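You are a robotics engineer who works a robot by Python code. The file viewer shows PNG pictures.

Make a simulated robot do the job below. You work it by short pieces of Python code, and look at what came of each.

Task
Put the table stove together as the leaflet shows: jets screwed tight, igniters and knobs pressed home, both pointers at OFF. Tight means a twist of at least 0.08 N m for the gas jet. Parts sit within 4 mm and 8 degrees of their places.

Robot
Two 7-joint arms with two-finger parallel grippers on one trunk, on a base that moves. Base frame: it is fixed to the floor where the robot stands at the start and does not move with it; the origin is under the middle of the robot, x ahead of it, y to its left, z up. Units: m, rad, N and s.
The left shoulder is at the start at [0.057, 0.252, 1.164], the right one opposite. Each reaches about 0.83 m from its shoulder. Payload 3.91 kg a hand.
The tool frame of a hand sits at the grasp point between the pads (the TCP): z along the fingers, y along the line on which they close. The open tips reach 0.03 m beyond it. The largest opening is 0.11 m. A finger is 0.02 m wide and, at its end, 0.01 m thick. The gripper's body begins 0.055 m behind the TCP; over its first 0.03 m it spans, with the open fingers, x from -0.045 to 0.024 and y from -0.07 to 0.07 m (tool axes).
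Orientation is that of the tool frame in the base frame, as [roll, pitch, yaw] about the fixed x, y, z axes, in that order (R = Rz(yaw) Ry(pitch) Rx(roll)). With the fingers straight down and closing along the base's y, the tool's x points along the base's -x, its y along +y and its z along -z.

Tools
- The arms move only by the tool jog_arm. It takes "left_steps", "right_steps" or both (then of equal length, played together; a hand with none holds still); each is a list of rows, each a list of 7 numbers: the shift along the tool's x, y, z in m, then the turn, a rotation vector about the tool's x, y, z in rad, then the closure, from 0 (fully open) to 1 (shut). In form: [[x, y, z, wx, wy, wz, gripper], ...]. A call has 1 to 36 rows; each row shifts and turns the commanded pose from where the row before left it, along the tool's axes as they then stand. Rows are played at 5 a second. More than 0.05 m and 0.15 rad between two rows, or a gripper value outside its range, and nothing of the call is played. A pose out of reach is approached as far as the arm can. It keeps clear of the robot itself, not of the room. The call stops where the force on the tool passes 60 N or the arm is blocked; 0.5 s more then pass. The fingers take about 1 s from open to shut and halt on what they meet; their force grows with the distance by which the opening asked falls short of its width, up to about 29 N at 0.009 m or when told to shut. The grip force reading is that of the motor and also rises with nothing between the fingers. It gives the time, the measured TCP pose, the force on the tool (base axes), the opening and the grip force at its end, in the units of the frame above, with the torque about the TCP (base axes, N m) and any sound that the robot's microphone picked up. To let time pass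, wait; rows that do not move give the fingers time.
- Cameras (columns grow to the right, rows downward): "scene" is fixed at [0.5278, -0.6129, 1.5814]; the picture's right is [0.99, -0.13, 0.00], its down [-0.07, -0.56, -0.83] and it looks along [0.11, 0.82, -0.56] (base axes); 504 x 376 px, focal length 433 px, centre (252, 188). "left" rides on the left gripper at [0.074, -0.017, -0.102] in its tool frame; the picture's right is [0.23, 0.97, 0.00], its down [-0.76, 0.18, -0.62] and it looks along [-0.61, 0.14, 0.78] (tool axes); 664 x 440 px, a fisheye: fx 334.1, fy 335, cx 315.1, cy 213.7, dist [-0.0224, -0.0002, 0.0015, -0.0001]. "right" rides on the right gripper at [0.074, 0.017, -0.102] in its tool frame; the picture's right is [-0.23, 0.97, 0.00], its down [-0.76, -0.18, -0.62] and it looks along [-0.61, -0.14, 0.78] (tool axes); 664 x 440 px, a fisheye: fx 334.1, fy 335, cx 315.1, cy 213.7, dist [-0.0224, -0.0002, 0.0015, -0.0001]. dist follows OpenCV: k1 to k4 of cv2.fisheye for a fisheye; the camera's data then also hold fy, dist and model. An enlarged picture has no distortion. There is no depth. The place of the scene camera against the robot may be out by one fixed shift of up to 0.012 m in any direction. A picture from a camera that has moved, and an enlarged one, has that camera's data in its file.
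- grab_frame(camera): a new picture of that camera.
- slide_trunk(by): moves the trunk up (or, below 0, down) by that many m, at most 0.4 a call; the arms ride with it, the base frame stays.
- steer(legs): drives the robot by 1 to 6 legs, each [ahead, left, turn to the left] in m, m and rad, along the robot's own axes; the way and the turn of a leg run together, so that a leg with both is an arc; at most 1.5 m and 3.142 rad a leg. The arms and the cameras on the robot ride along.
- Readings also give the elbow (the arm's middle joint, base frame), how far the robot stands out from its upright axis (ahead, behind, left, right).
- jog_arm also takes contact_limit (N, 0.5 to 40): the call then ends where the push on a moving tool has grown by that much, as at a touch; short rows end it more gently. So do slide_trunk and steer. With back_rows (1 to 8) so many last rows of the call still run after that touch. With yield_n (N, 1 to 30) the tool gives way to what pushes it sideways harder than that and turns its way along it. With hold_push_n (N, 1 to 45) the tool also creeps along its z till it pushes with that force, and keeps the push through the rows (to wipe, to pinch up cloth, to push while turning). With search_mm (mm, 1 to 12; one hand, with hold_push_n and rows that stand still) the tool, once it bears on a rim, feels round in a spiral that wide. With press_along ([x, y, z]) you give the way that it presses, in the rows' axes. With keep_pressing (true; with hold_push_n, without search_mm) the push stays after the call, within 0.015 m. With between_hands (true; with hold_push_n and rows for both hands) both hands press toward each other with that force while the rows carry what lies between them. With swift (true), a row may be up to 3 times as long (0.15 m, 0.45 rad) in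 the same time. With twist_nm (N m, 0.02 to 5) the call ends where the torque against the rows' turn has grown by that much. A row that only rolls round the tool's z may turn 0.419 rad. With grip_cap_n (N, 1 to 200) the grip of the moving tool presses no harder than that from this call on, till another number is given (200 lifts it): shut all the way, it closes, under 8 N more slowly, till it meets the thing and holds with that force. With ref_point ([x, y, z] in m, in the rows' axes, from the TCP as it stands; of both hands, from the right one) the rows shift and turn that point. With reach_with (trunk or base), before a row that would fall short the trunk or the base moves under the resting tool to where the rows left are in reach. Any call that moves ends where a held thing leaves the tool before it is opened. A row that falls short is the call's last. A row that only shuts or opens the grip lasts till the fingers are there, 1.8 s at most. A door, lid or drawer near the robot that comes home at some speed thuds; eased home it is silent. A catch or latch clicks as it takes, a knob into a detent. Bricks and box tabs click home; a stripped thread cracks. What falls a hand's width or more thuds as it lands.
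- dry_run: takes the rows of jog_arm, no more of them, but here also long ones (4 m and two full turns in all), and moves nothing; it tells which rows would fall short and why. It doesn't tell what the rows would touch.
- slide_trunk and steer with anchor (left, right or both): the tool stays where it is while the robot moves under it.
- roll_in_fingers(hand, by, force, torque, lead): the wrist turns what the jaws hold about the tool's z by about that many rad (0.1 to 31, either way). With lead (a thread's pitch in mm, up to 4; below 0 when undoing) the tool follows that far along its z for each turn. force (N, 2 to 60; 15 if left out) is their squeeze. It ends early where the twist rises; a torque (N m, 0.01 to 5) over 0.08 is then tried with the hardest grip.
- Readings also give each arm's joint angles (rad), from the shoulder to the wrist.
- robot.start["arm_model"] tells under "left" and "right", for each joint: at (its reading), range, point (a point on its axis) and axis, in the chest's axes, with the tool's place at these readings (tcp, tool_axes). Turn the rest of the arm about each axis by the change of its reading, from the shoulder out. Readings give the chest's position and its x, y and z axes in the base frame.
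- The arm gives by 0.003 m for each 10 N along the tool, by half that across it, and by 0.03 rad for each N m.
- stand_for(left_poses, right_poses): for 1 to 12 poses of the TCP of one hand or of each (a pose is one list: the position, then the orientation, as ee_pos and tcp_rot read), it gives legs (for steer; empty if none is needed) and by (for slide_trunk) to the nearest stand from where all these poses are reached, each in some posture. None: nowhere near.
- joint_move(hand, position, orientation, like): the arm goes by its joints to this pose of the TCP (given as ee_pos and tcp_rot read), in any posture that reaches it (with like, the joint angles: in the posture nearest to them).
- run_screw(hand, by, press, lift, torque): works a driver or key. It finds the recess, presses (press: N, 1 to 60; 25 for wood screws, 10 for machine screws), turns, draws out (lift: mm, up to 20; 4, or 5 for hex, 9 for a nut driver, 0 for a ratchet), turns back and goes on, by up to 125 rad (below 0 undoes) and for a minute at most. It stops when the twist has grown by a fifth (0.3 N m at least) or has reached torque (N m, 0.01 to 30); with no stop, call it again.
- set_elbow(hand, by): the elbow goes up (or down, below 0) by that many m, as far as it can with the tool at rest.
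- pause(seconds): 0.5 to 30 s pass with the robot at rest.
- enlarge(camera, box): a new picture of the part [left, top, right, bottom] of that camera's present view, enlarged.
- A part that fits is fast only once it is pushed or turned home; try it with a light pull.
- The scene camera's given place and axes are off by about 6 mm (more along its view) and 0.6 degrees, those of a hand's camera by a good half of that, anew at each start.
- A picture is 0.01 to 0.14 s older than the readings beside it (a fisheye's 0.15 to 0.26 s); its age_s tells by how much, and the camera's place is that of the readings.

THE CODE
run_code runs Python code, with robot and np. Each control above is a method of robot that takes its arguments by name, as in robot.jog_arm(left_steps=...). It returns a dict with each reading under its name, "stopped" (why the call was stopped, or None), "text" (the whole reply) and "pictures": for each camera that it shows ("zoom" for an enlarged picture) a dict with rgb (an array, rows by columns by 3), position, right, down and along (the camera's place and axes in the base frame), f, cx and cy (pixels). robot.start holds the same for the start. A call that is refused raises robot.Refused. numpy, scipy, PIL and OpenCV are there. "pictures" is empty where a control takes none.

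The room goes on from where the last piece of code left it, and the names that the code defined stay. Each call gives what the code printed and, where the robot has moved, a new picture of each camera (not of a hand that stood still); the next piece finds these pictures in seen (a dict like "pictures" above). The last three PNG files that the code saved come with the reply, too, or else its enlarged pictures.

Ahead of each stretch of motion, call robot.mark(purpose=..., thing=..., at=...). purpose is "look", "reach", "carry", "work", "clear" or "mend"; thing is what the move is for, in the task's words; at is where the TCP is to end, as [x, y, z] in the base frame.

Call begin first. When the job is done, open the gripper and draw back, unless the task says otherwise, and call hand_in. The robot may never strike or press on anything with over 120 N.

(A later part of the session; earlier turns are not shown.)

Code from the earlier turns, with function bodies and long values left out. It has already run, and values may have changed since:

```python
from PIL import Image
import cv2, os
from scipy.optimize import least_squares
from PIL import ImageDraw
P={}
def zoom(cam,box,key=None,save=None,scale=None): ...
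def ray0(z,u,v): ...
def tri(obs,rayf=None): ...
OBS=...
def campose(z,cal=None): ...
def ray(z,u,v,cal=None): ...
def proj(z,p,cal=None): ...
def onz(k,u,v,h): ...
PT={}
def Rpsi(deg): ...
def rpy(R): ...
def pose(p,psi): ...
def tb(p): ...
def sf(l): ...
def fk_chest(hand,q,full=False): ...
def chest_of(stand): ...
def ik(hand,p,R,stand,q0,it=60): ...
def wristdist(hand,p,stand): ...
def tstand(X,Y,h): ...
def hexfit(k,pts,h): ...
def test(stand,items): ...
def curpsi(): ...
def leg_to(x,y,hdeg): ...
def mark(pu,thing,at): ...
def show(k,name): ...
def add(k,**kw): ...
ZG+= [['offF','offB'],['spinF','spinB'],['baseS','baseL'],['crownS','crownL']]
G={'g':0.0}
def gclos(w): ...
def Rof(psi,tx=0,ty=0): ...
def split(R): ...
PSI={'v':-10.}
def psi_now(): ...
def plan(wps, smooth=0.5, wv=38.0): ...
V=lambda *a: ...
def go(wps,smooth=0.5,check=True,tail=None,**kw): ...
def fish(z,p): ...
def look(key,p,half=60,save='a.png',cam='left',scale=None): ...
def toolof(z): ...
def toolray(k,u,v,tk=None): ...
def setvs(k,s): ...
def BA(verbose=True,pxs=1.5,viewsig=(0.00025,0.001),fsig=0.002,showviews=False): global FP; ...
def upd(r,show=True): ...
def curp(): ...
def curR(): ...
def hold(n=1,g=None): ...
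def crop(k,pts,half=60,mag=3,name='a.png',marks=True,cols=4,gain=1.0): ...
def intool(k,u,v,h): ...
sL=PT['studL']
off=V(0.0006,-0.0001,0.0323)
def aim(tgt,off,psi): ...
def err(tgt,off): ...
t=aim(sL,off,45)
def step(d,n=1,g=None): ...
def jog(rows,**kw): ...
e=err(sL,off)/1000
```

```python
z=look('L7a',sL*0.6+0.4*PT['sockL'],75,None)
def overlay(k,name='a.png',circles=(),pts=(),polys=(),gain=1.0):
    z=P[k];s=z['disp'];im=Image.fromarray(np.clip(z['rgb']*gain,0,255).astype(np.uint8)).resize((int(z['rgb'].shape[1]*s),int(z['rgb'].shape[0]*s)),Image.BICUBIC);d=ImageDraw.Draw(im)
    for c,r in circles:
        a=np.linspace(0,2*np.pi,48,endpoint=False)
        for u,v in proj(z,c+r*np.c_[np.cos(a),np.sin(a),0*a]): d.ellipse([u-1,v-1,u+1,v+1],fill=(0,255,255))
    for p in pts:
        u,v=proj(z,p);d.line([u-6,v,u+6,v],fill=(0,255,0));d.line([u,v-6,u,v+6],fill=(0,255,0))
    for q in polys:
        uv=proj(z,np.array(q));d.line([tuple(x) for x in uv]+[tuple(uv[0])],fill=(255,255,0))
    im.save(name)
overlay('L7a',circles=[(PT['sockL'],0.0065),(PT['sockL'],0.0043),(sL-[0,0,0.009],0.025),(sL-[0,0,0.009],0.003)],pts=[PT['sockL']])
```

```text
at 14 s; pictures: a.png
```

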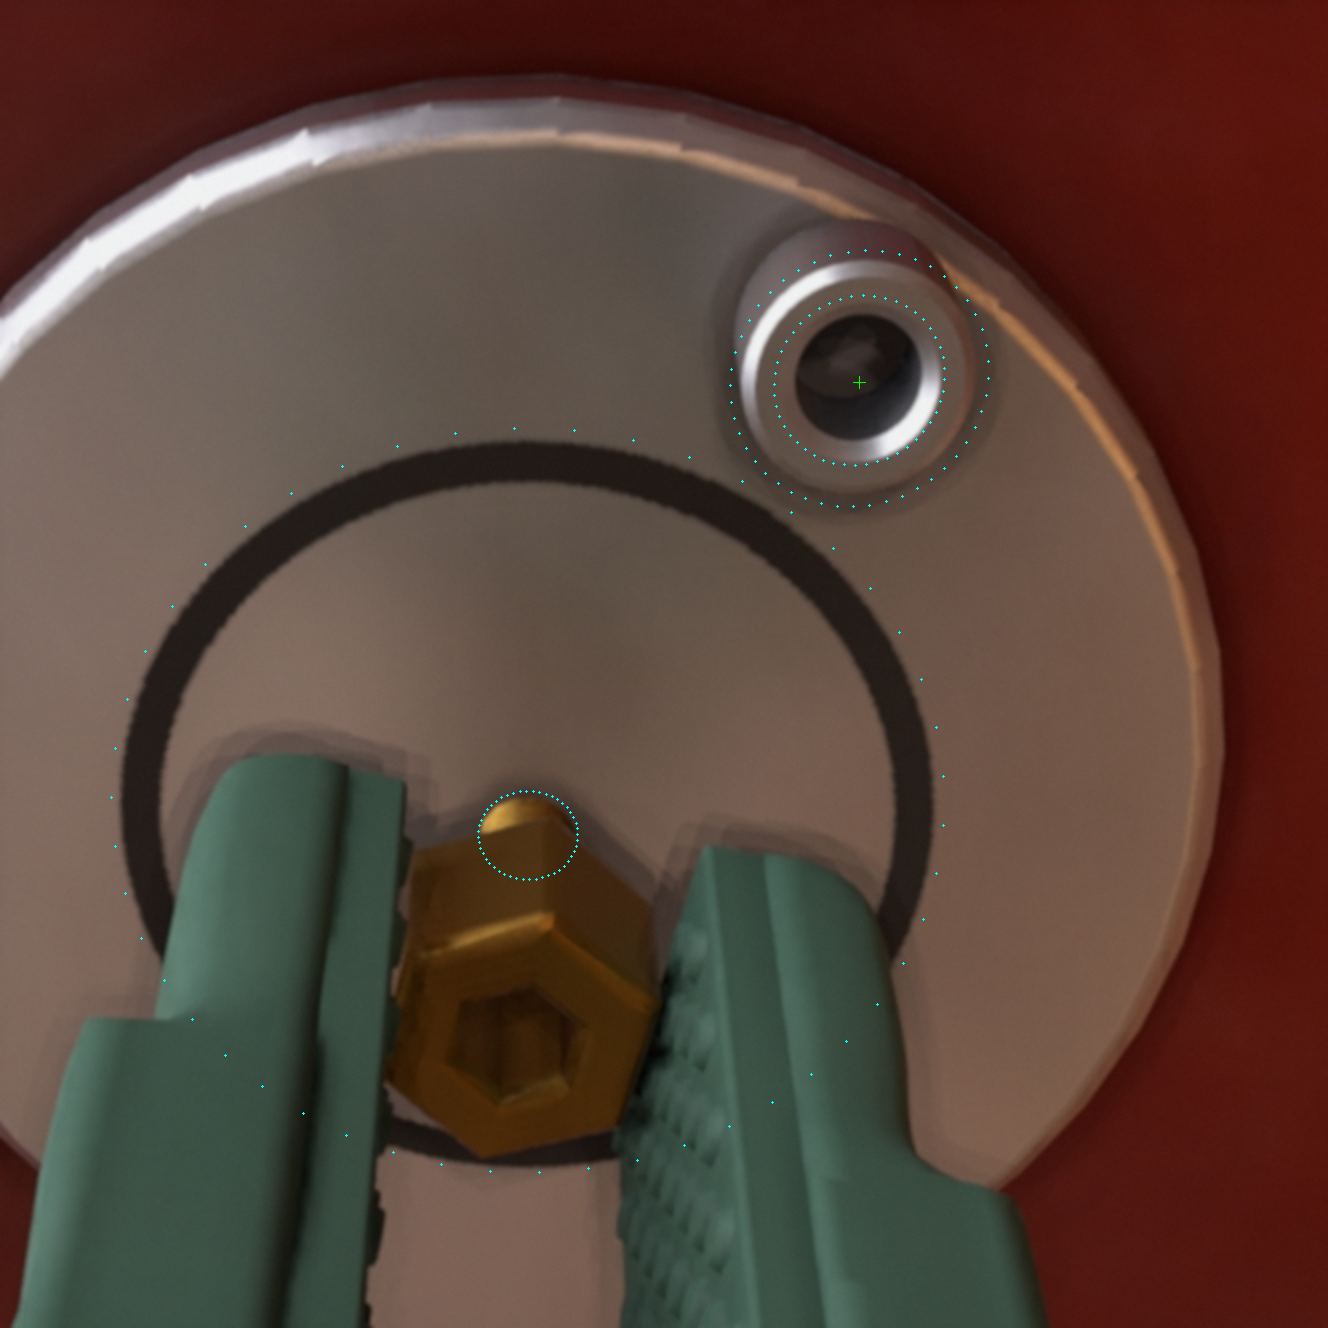

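```python
e=err(sL,off)/1000
jog(step([-e[0],-e[1],-0.001],1)+step([0,0,-0.006],6),contact_limit=4)
e=err(sL,off)/1000
```

```text
part-target mm [0.84 0.51 0.91]
t 15.8 stop stopped in row 5 (left hand): the force on the tool changed by as much as was asked; the commanded pose now lies on the row's line, as far along as the tool got p [0.5175 0.6316 0.9945] rd [ 0.1 -0.8  0.3] psi 45.12 tilt [ 0.1 -0.1] F [-1.0, -0.2, -0.3] T [0.02, 0.02, 0.0] w 0.0154 gf 29.1 q [2.077, 1.932, -1.559, 1.698, 1.552, -1.665, 0.733]
    stopped in row 5 (left hand): the force on the tool changed by as much as was asked; the commanded pose now lies on the row's line, as far along as the tool got
part-target mm [-0.19 -0.57 -0.69]
at 16 s; pictures: scene
```

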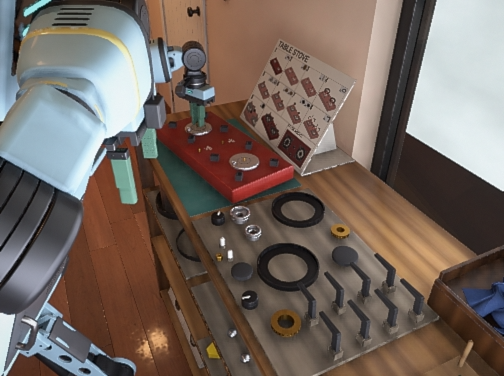

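```python
mark('work','gas jet',[sL[0],sL[1],0.987])
r=jog([[0,0,0,0,0,0,1]]*2+[[0,0,0,0,0,0.262,1]]*12,hold_push_n=5,twist_nm=0.12,ref_point=[0.0006,0,0])
PSI['v']=45-180
e=err(sL,off)
z=look('L8a',sL,60,'a.png')
```

```text
t 19.1 stop None p [0.5159 0.6325 0.9902] rd [ 1.5 -2.2  1.4] psi -134.90 tilt [ 0.1  -0.28] F [0.3, 1.9, 4.9] T [0.03, -0.1, 0.02] w 0.0154 gf 28.6 q [1.868, 1.941, -1.443, 1.703, 1.614, -1.571, -2.41]
part-target mm [-1.    1.33 -4.98]
at 19 s; pictures: scene, left, a.png
```

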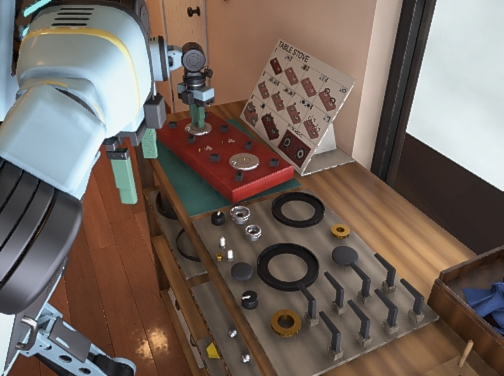

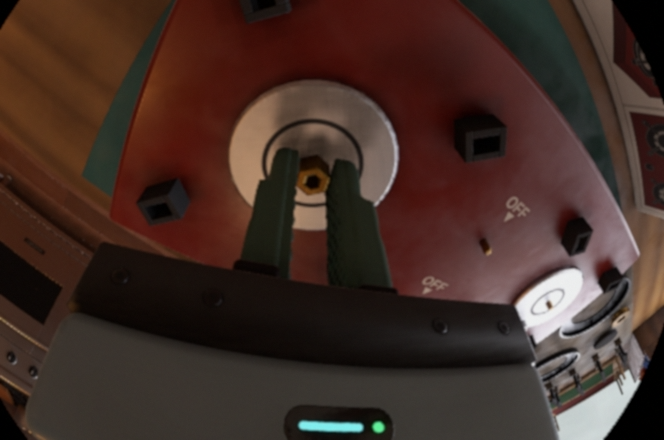

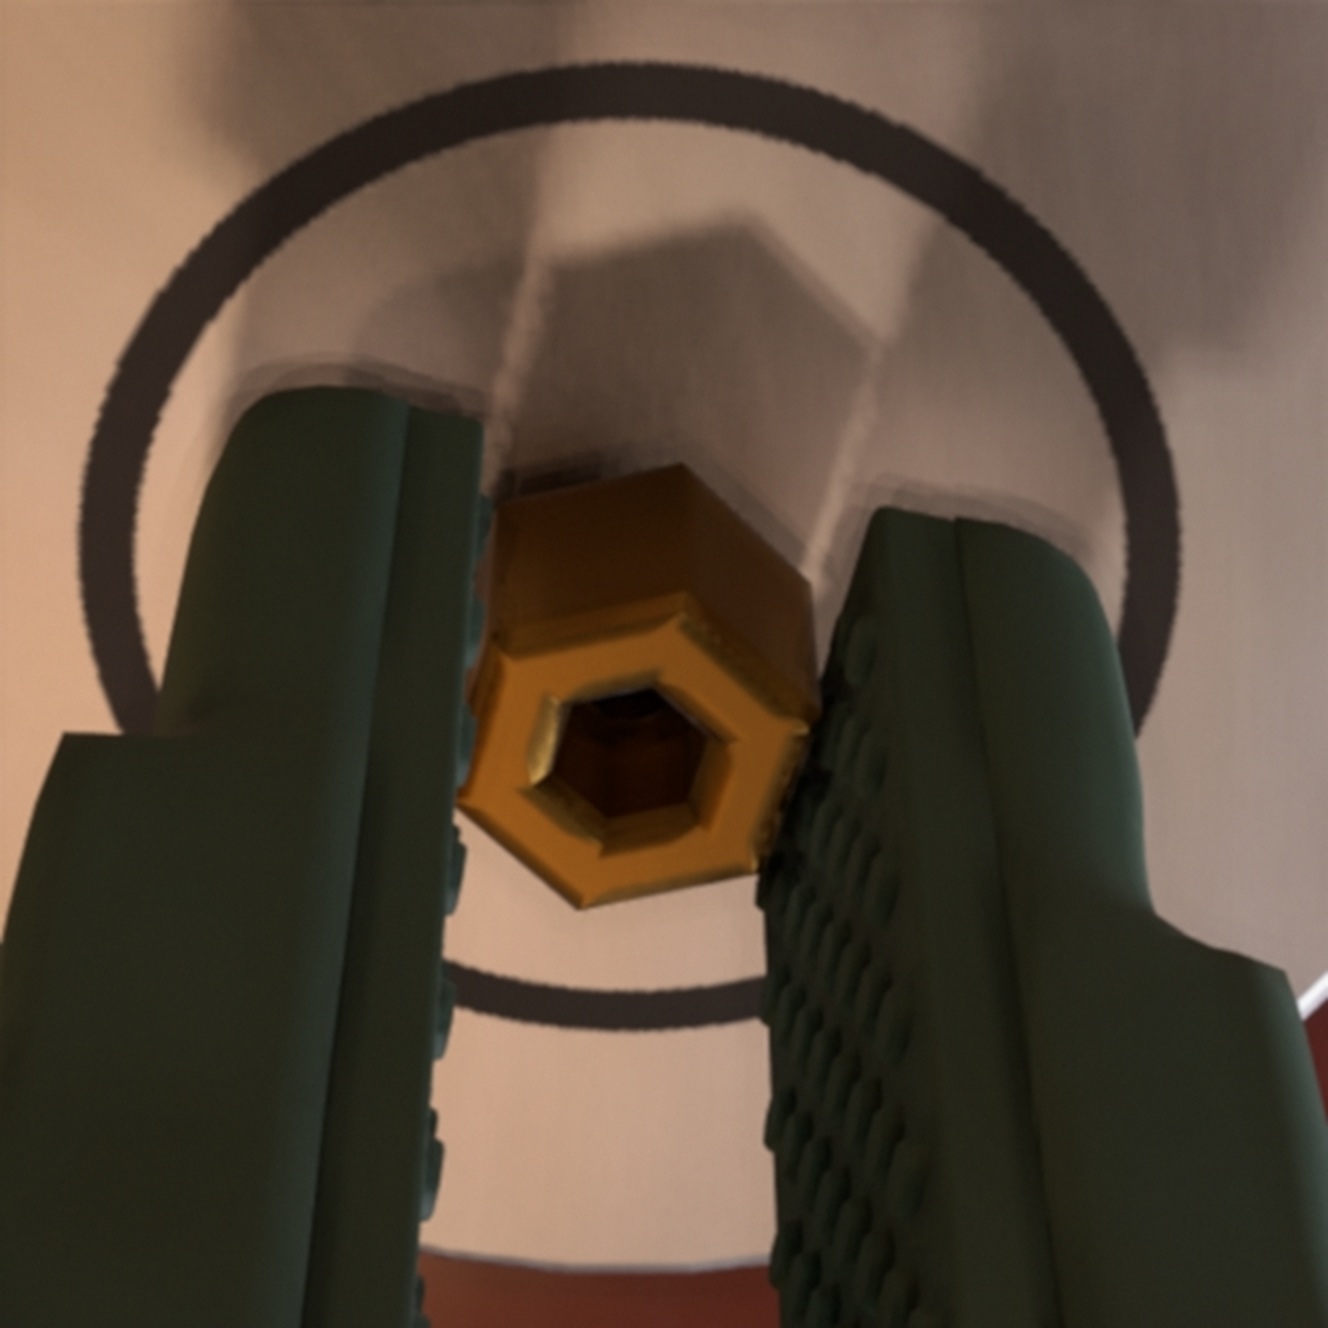

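```python
from scipy.ndimage import map_coordinates, gaussian_filter
def gray(k,ch=None):
    a=P[k]['rgb'].astype(float); return a.mean(2) if ch is None else a@np.array(ch,float)
def edges_circle(k,c,r,sign,search=0.002,n=120,ch=None,arc=None,sig=1.0):
    # sign>0: brighter outside
    z=P[k];g=gaussian_filter(gray(k,ch),sig);out=[];s=z['disp']
    A=np.linspace(0,2*np.pi,n,endpoint=False) if arc is None else np.radians(np.linspace(arc[0],arc[1],n))
    ts=np.linspace(-search,search,81)
    for a in A:
        uv=proj(z,c+(r+ts)[:,None]*V(np.cos(a),np.sin(a),0))/s
        if uv.min()<2 or uv[:,0].max()>g.shape[1]-3 or uv[:,1].max()>g.shape[0]-3: continue
        pr=map_coordinates(g,[uv[:,1]-0.5,uv[:,0]-0.5],order=3,prefilter=False);d=np.gradient(pr);d=np.abs(d) if sign==0 else d*sign
        i=np.argmax(d)
        if 1<i<79 and d[i]>0.05: out.append(np.r_[uv[i]*s,d[i]])
    return np.array(out)
def fitcircle(k,c,r,sign,search=0.002,fixr=False,show=True,**kw):
    c=np.array(c,float)
    for it in range(2):
        E=edges_circle(k,c,r,sign,search if it==0 else min(search,0.001),**kw)
        Q=np.array([onz(k,u,v,c[2]) for u,v,_ in E])[:,:2]
        best=None;rng=np.random.default_rng(0)
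        for _ in range(300):
            i=rng.choice(len(Q),3,replace=False);A=np.c_[2*Q[i],np.ones(3)]
            try: x=np.linalg.solve(A,(Q[i]**2).sum(1))
            except: continue
            rr=np.sqrt(x[2]+x[0]**2+x[1]**2)
            if abs(rr-r)>search: continue
            m=np.abs(np.linalg.norm(Q-x[:2],axis=1)-rr)<0.0002
            if best is None or m.sum()>best[0].sum(): best=(m,np.r_[x[:2],rr])
        m,x=best
        s=least_squares(lambda x:np.r_[(np.linalg.norm(Q[m]-x[:2],axis=1)-x[2])/1e-4,(x[2]-r)/1e-6*fixr],x,x_scale=1e-3)
        c[:2]=s.x[:2];r=s.x[2]
    if show: print(k,'c',np.round(c*1000,2),'r %.2f'%(r*1000),'inl %d/%d'%(m.sum(),len(m)),'rms %.2f'%(np.sqrt(np.mean(s.fun**2))*0.1))
    return c,r
ZP=0.9539
for k in ['L6a','L7a','L8a','S4','L0c']:
    c,r=fitcircle(k,V(sL[0],sL[1],ZP),0.0243,1,0.002)
    add(k,ringL=tuple(proj(P[k],c)))
for k in ['S3','L0c','L1a']:
    c,r=fitcircle(k,V(*PT['studS'][:2],ZP),0.018,1,0.003)
    add(k,ringS=tuple(proj(P[k],c)))
z=look('L8b',PT['spinB'],130,'b.png');z=look('L8c',PT['hL_bl'],130,'c.png')
```

```text
L6a c [517.9  632.36 953.9 ] r 24.58 inl 86/98 rms 0.05
L7a c [517.51 631.85 953.9 ] r 24.42 inl 90/97 rms 0.04
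L8a c [515.82 632.42 953.9 ] r 24.60 inl 93/108 rms 0.05
S4 c [517.4  634.04 953.9 ] r 24.20 inl 61/113 rms 0.10
L0c c [518.81 632.96 953.9 ] r 24.63 inl 61/92 rms 0.08
S3 c [637.82 414.29 953.9 ] r 18.44 inl 78/117 rms 0.10
L0c c [641.23 413.51 953.9 ] r 19.42 inl 87/120 rms 0.13
L1a c [640.27 412.72 953.9 ] r 18.49 inl 120/120 rms 0.04
at 19 s; pictures: b.png, c.png
```

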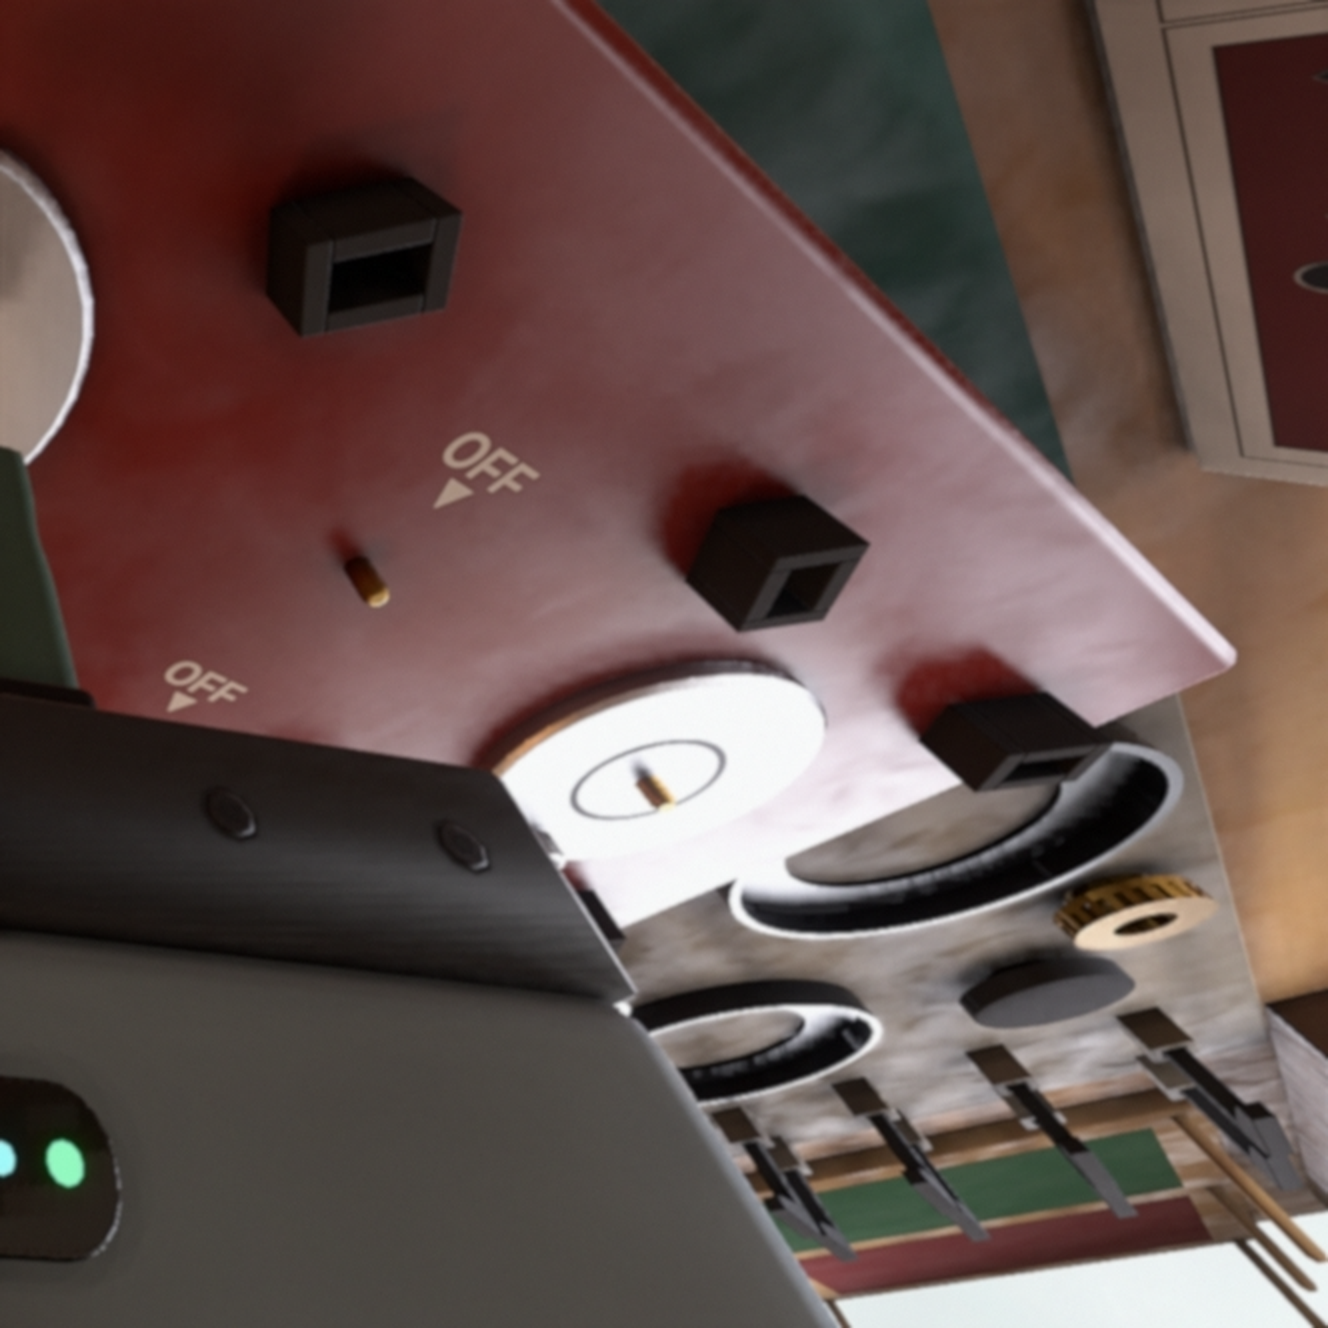

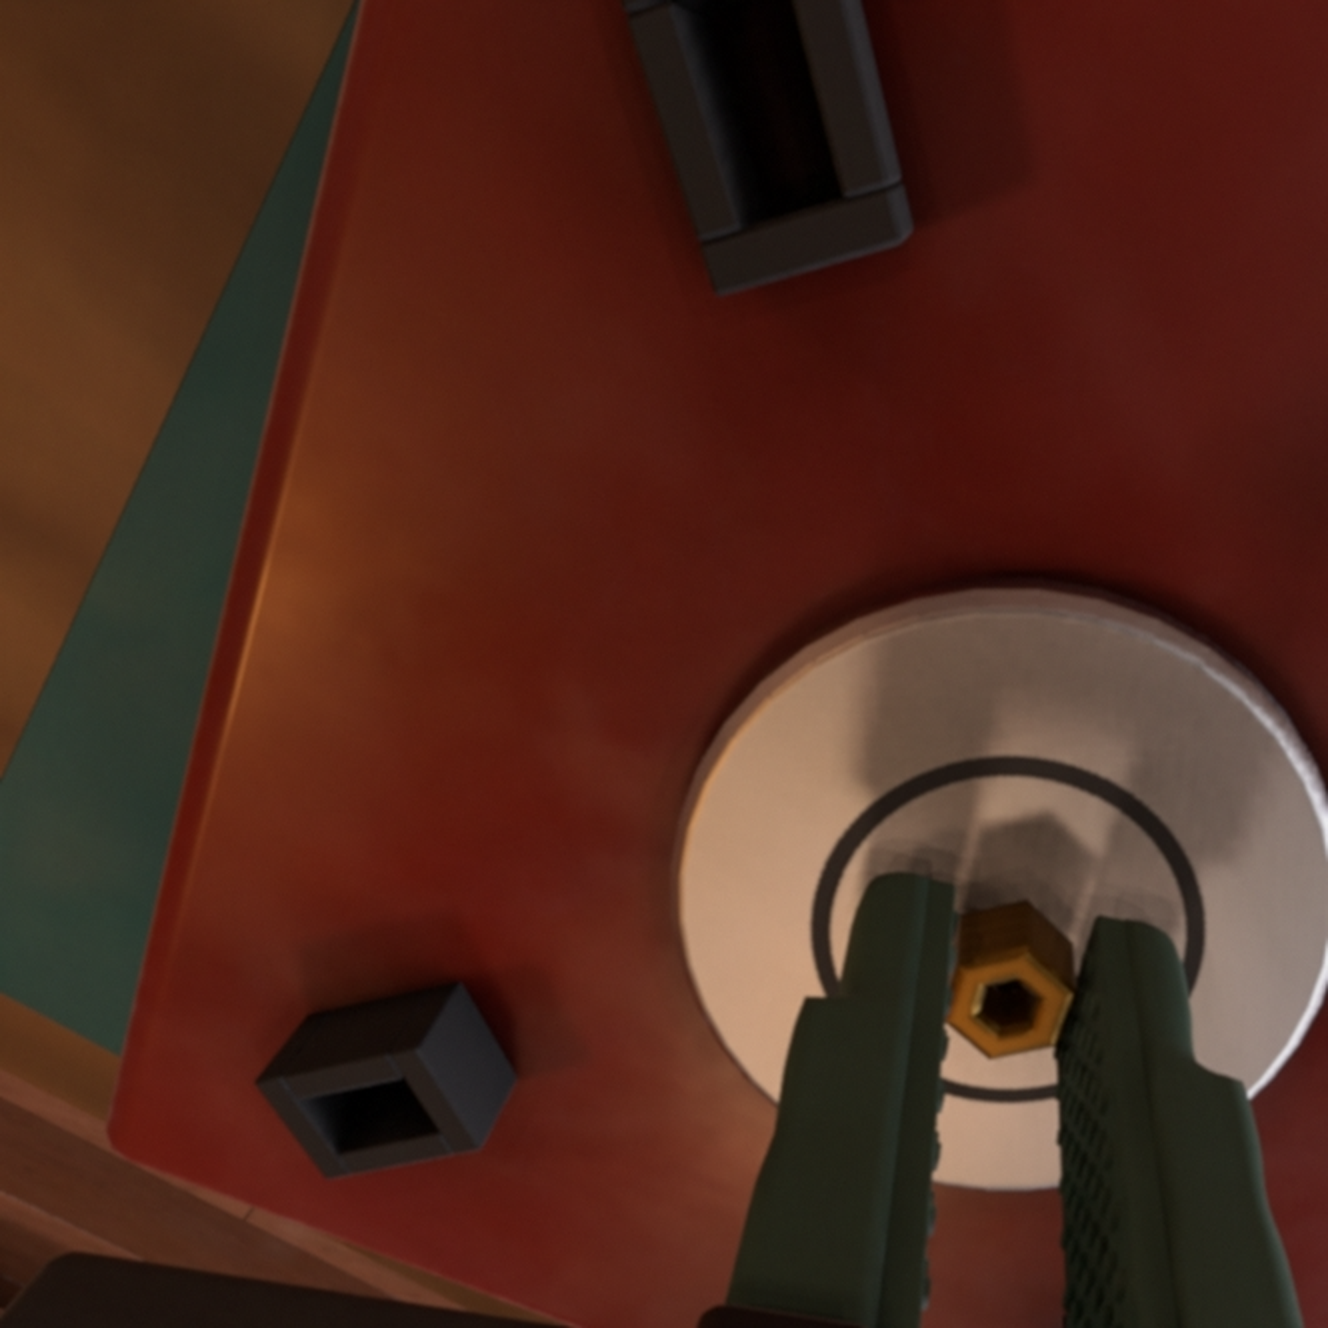

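```python
def stove_shift():
    out=[]
    for k,box,reg in [('S3',[205,130,289,193],[(230,160,280,210),(130,340,200,376),(385,160,445,225)]),('S4',[160,100,244,163],[(240,60,295,120),(355,145,415,200)])]:
        z=zoom('scene',box,'tmp'+k)
        a=gray(k).astype(np.float32);b=gray('tmp'+k).astype(np.float32)
        for x0,y0,x1,y1 in reg:
            t=a[y0:y1,x0:x1];m=20;X0,Y0=max(x0-m,0),max(y0-m,0);s=cv2.matchTemplate(b[Y0:y1+m,X0:x1+m],t,cv2.TM_CCOEFF_NORMED);iy,ix=np.unravel_index(s.argmax(),s.shape)
            def sp(v,i): return i+(0.5*(v[i-1]-v[i+1])/(v[i-1]-2*v[i]+v[i+1]) if 0<i<len(v)-1 else 0)
            out.append((round(float(X0+sp(s[iy],ix)-x0),2),round(float(Y0+sp(s[:,ix],iy)-y0),2),round(float(s.max()),2)))
    print('stove shift px (0.47 mm each)',out)
stove_shift()
add('L8b',offB=(433,509),offF=(166,713),spinB=(378,598),hL_br=(381,279),hS_bl=(804,590),hS_br=(1042,769))
add('L8c',hL_fl=(372,1117))
add('L7a',sockL=(858,380))
ZG.append(['ringL','ringS'])
for n in ['studL','studS']: OBS[n]=[o for o in OBS[n] if o[0] in('L6a','L1a','S3','S4','L1d')]
BA(['studS','studL','ringL','ringS','sockL','sockS','spinB','offB','hL_fr','hL_br','hL_fl','hS_bl','hS_br','jetB'],showviews=True)
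show('tmpS4','a.png')
```

```text
stove shift px (0.47 mm each) [(-0.05, 0.0, 0.99), (0.04, 0.0, 1.0), (-0.0, -0.0, 0.99), (13.92, -2.18, 0.55), (-0.04, -0.03, 0.94)]
scene [-5.19  5.6   3.74 -4.92  1.61 -4.9 ] sd [1.2 1.3 2.5 1.1 1.  1.2]
left [-0.08 -3.97 -3.01  4.33  1.18 -1.62] sd [0.2 0.5 0.6 1.6 1.  0.9]
right [ 1.29  0.44 -0.57  3.87  0.66 -0.74] sd [1.3 1.6 1.5 2.7 2.3 2. ]
FP [ 9.99  0.94 -0.06 -0.39 -0.01] fscale [ 0.     -0.0003  0.0003] cost 206.7 475
finger res [[-0.31, -0.24], [-0.26, 0.09], [-0.1, -0.12], [-0.04, 0.82], [0.05, 0.04], [0.18, -0.15], [0.01, -0.07], [0.01, 0.04], [0.26, -0.54], [0.13, 0.2], [-0.26, -0.44], [0.21, -0.54]]
L0a [ 0.04 -0.02 -0.34  0.27  0.4  -0.07]
L6a [-0.08 -0.05 -0.14 -0.3   0.46 -1.03]
L4a [-0.05 -0.32 -0.01 -0.36  0.19 -0.58]
L3a [ 0.06  0.11  0.    0.36 -0.21 -0.04]
L2a [ 0.03  0.4   0.2  -0.11 -0.88 -0.39]
L7a [ 0.04  0.05  0.09  0.24 -0.22 -0.  ]
L8a [-0.03  0.07  0.58 -0.78 -0.03 31.15]
L1a [-1.04 -1.25  1.68  2.17  2.67 -3.13]
R0a [ 0.04  0.01 -0.01  0.08 -0.    0.09]
R1a [-2.92  0.51  1.36 -0.17  1.35 -0.44]
jetB [0.5446 0.0822 0.9193] [0.3 0.3 0.6] [('S2', [-0.1, 0.1]), ('L0a', [0.4, -0.3]), ('R0a', [0.1, -0.5]), ('L1c', [-0.1, -0.1]), ('R1a', [0.2, -0.3]), ('L2b', [-0.0, 0.4]), ('L2c', [0.5, 0.1]), ('S16', [-0.3, 0.1]), ('L4b', [-0.5, 0.1])]
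studS [0.6375 0.4107 0.9632] [0.4 0.6 0.7] [('S3', [-0.0, 0.5]), ('L1a', [0.3, 0.2])]
studL [0.5175 0.6312 0.963 ] [0.3 0.3 0.7] [('S4', [-0.1, -0.2]), ('L1d', [0.2, 0.2]), ('L6a', [-0.0, -0.0])]
sockS [0.6074 0.3943 0.9631] [0.3 0.5 0.7] [('S3', [0.2, 0.0]), ('L0c', [-0.5, 0.0]), ('L1a', [0.2, -0.2])]
sockL [0.4871 0.6139 0.9631] [0.2 0.3 0.7] [('S4', [0.1, -0.0]), ('L0c', [0.6, 0.4]), ('L1d', [0.0, -0.2]), ('L2d', [-0.9, 0.3]), ('L6a', [-0.0, 0.0]), ('L7a', [0.0, -0.1])]
hS_br [0.7171 0.3887 0.9648] [0.5 0.5 0.7] [('S3', [-0.6, 0.4]), ('L0c', [1.1, -0.7]), ('L1a', [-0.1, 0.3]), ('L8b', [0.7, 0.1])]
hS_bl [0.6608 0.493  0.9648] [0.3 0.4 0.6] [('S3', [-0.0, 0.1]), ('L0c', [-0.2, 0.7]), ('L1a', [0.2, 0.3]), ('L8b', [-0.1, 0.1])]
hL_fr [0.4945 0.5507 0.9649] [0.3 0.3 0.6] [('S4', [-0.5, -0.1]), ('L0c', [-0.3, -0.0]), ('L1d', [-1.1, 0.4]), ('L6b', [0.4, 0.0])]
hL_br [0.5985 0.6076 0.9648] [0.3 0.3 0.6] [('S4', [0.6, 0.2]), ('L0c', [-0.6, 0.5]), ('L1d', [0.3, 0.1]), ('L6b', [0.7, 0.1]), ('L8b', [-0.1, 0.2])]
offB [0.6036 0.5364 0.9489] [0.3 0.3 0.7] [('L1a', [0.1, -0.3]), ('S4', [0.2, -0.3]), ('L6b', [-0.1, -0.5]), ('L8b', [0.1, -0.5])]
spinB [0.5865 0.527  0.9588] [0.3 0.3 0.7] [('L1a', [0.1, -0.2]), ('S4', [0.2, 0.2]), ('L2d', [0.8, 0.6]), ('L6b', [-0.1, -0.1]), ('L8b', [0.2, -0.3])]
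hL_fl [0.4373 0.6553 0.9647] [0.3 0.3 0.7] [('L6b', [-0.2, 0.4]), ('L0c', [-0.4, -0.1]), ('L8c', [-0.2, 0.3])]
ringL [0.5177 0.6314 0.9546] [0.2 0.2 0.7] [('L6a', [-0.0, -0.1]), ('L7a', [-0.0, 0.1]), ('L8a', [-0.1, 0.0]), ('S4', [0.2, 0.1]), ('L0c', [-0.4, -0.3])]
ringS [0.6382 0.4124 0.9546] [0.4 0.4 0.7] [('S3', [0.6, -0.1]), ('L0c', [-0.1, -1.4]), ('L1a', [0.1, -0.5])]
at 19 s; pictures: a.png
```

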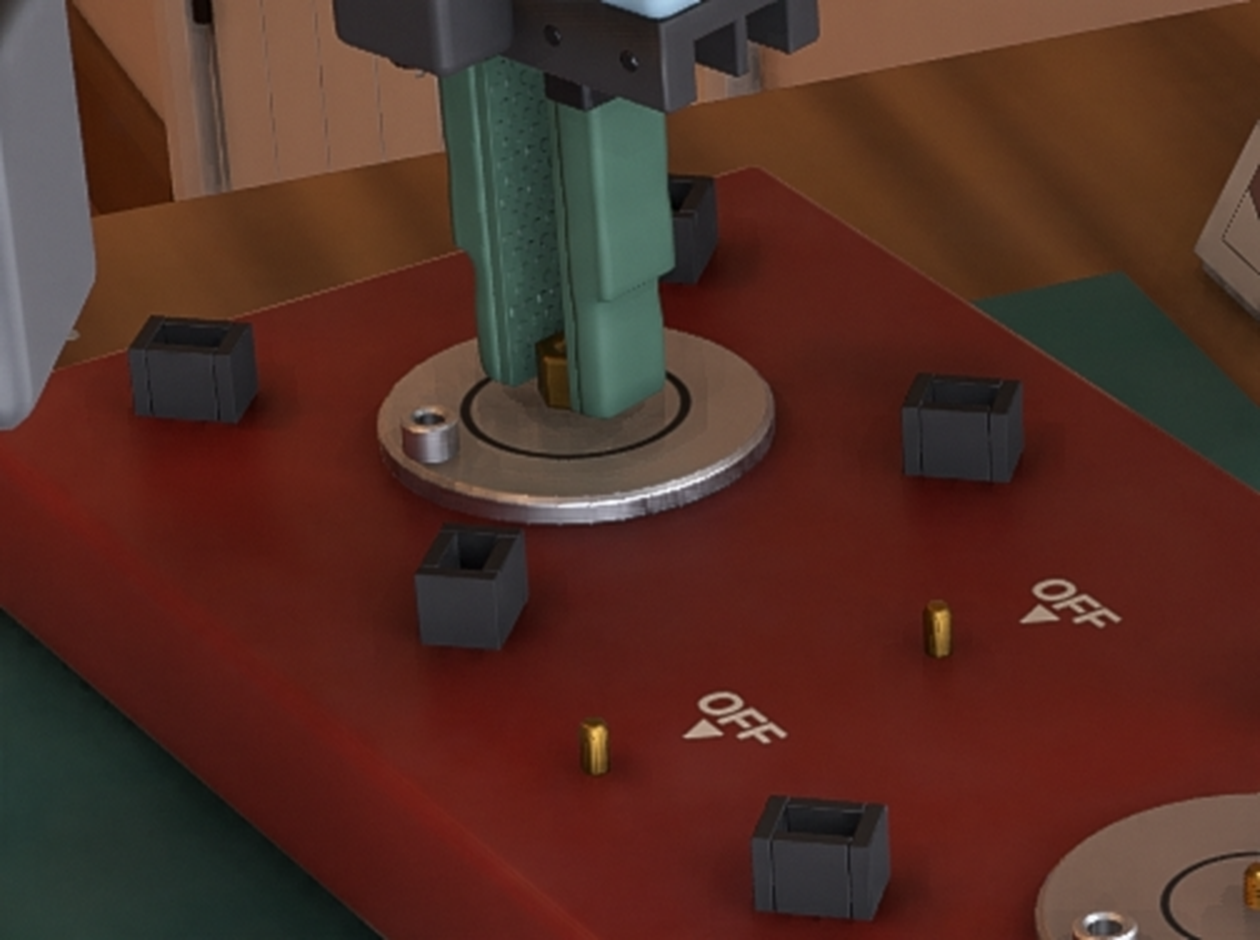

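```python
setvs('L8a',(0.0005,0.03))
r=upd(robot.roll_in_fingers(hand='left',by=12.0,force=15,torque=0.13,lead=1.0))
err(PT['studL'],off)
z=look('L9a',sL,60,'a.png');zoom('scene',[160,100,244,163],'tmp','b.png');
```

```text
t 61.1 stop None p [0.5166 0.6327 0.9894] rd [0.3 0.5 0.8] psi -103.37 tilt [ 0.09 -0.55] F [0.9, -0.1, 0.4] T [0.0, -0.02, 0.02] w 0.0253 gf 0.1 q [1.211, 2.028, -1.103, 1.703, 1.862, -1.276, -1.909]
    fingers rolled: 12.008 | strokes: 5
part-target mm [-0.6   2.14 -5.96]
at 61 s; pictures: scene, left, a.png, b.png
```

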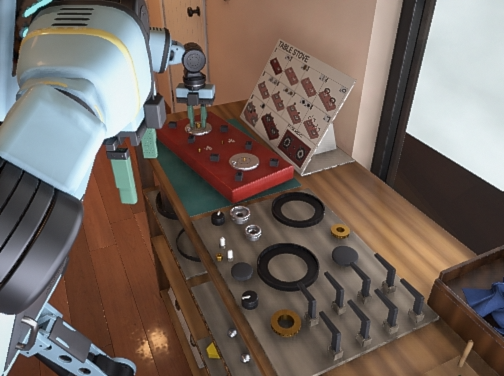

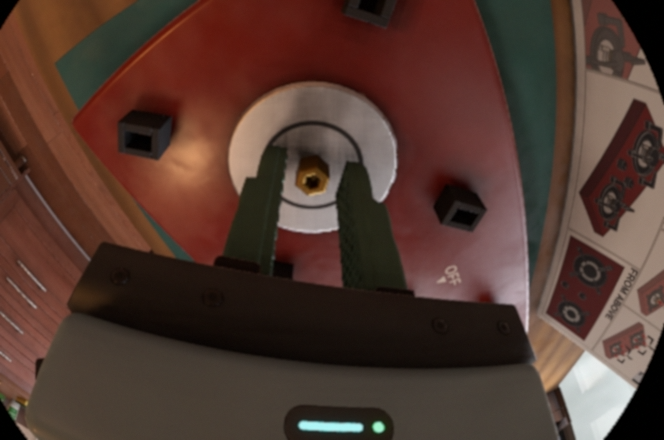

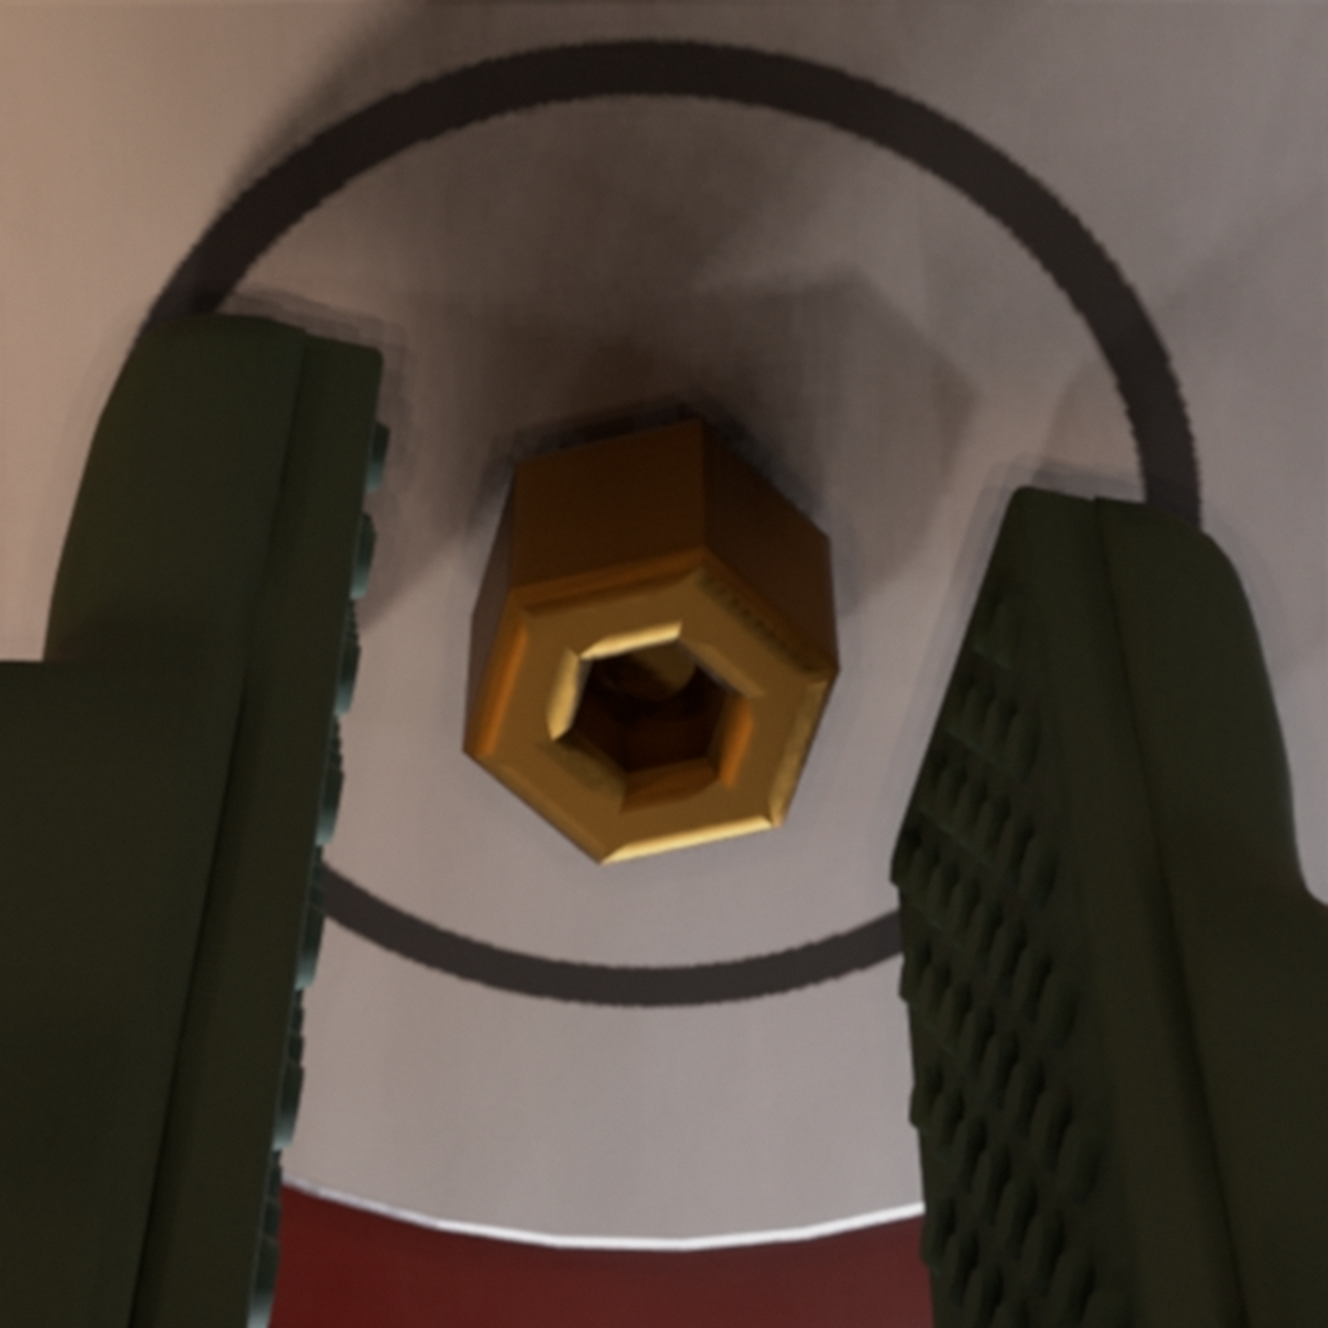

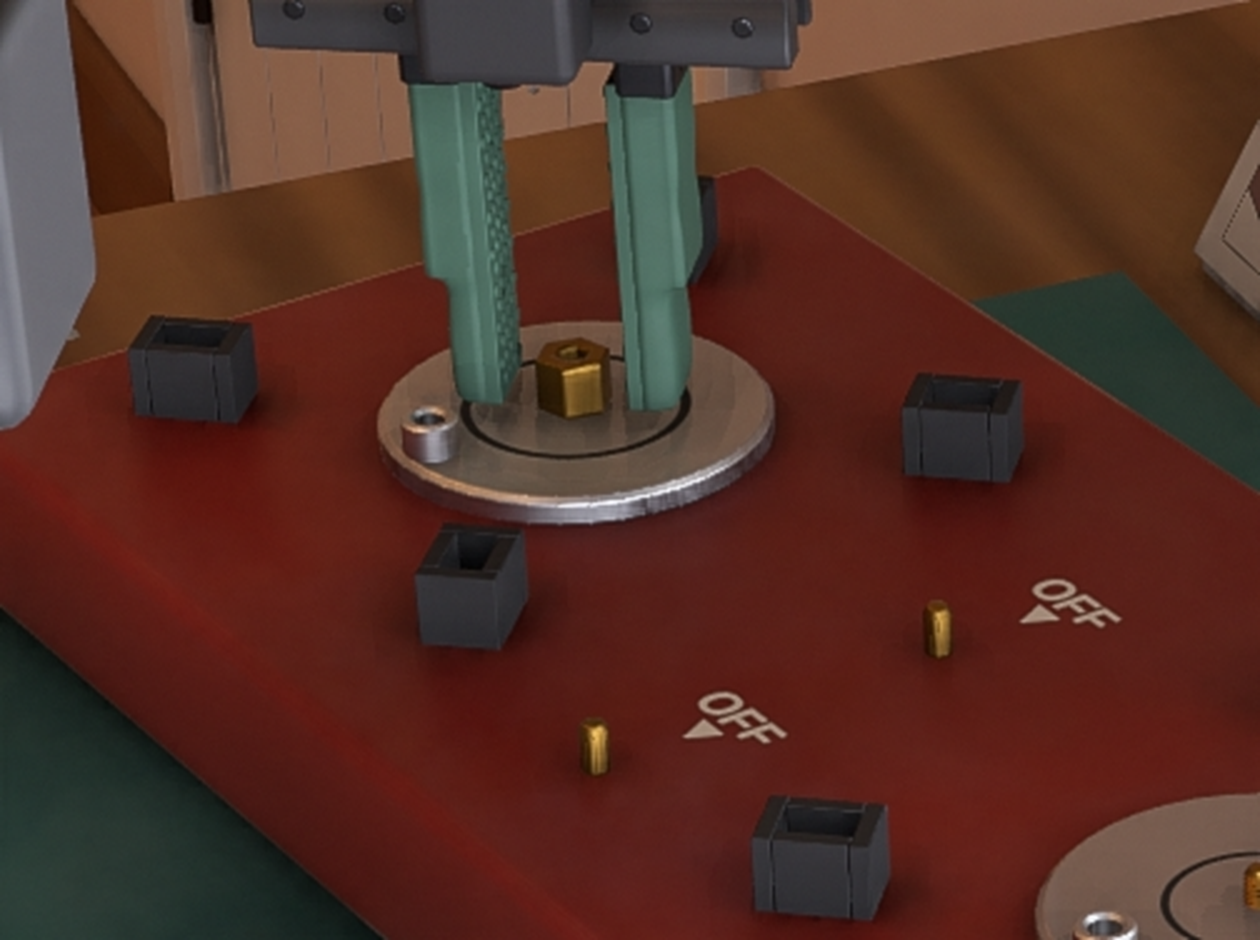

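```python
def onaxis(k,u,v,c):
    o,d=ray(P[k],u,v);t=np.dot(c[:2]-o[:2],d[:2])/np.dot(d[:2],d[:2]);p=o+t*d;return p,np.linalg.norm(p[:2]-c[:2])*1000
print('L8a',onaxis('L8a',636,758,PT['ringL']),'L9a',onaxis('L9a',650,712,PT['ringL']),onaxis('tmp',573,352,PT['ringL']))
print(tri([('L9a',650,712),('tmp',573,352)],ray))
print(fitcircle('L9a',PT['ringL'],0.0244,1))
```

```text
L8a (array([0.5159, 0.6326, 0.9675]), np.float64(2.135185657909566)) L9a (array([0.5163, 0.6314, 0.9647]), np.float64(1.3777759218005057)) (array([0.5177, 0.6314, 0.9676]), np.float64(0.0419543382558094))
(array([0.517 , 0.6329, 0.9669]), [np.float64(0.7), np.float64(0.7)])
L9a c [516.29 632.47 954.58] r 24.53 inl 81/106 rms 0.06
(array([0.5163, 0.6325, 0.9546]), np.float64(0.024526927618241243))
at 61 s; pictures: none, as the robot has not moved
```

```python
c,r=fitcircle('L9a',PT['ringL'],0.0244,1);add('L9a',ringL=tuple(proj(P['L9a'],c)))
z=look('L9b',PT['ringL'],215,'b.png')
r=upd(robot.roll_in_fingers(hand='left',by=12.0,force=15,torque=0.13,lead=1.0))
z=look('L10a',sL,60,'a.png');zoom('scene',[160,100,244,163],'tmp','c.png');
```

```text
L9a c [516.29 632.47 954.58] r 24.53 inl 81/106 rms 0.06
t 90.1 stop the twist at the wrist rose to the torque asked for p [0.518  0.6313 0.988 ] rd [-0.6 -1.1  0.5] psi 11.64 tilt [ 0.08 -0.68] F [0.7, -0.3, 0.1] T [0.0, 0.02, -0.01] w 0.0254 gf 0.1 q [0.967, 2.089, -1.012, 1.702, 1.995, -1.141, 0.044]
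    fingers rolled: 3.91 | strokes: 4 | stopped: the twist at the wrist rose to the torque asked for
at 90 s; pictures: scene, left, b.png, a.png, c.png
```

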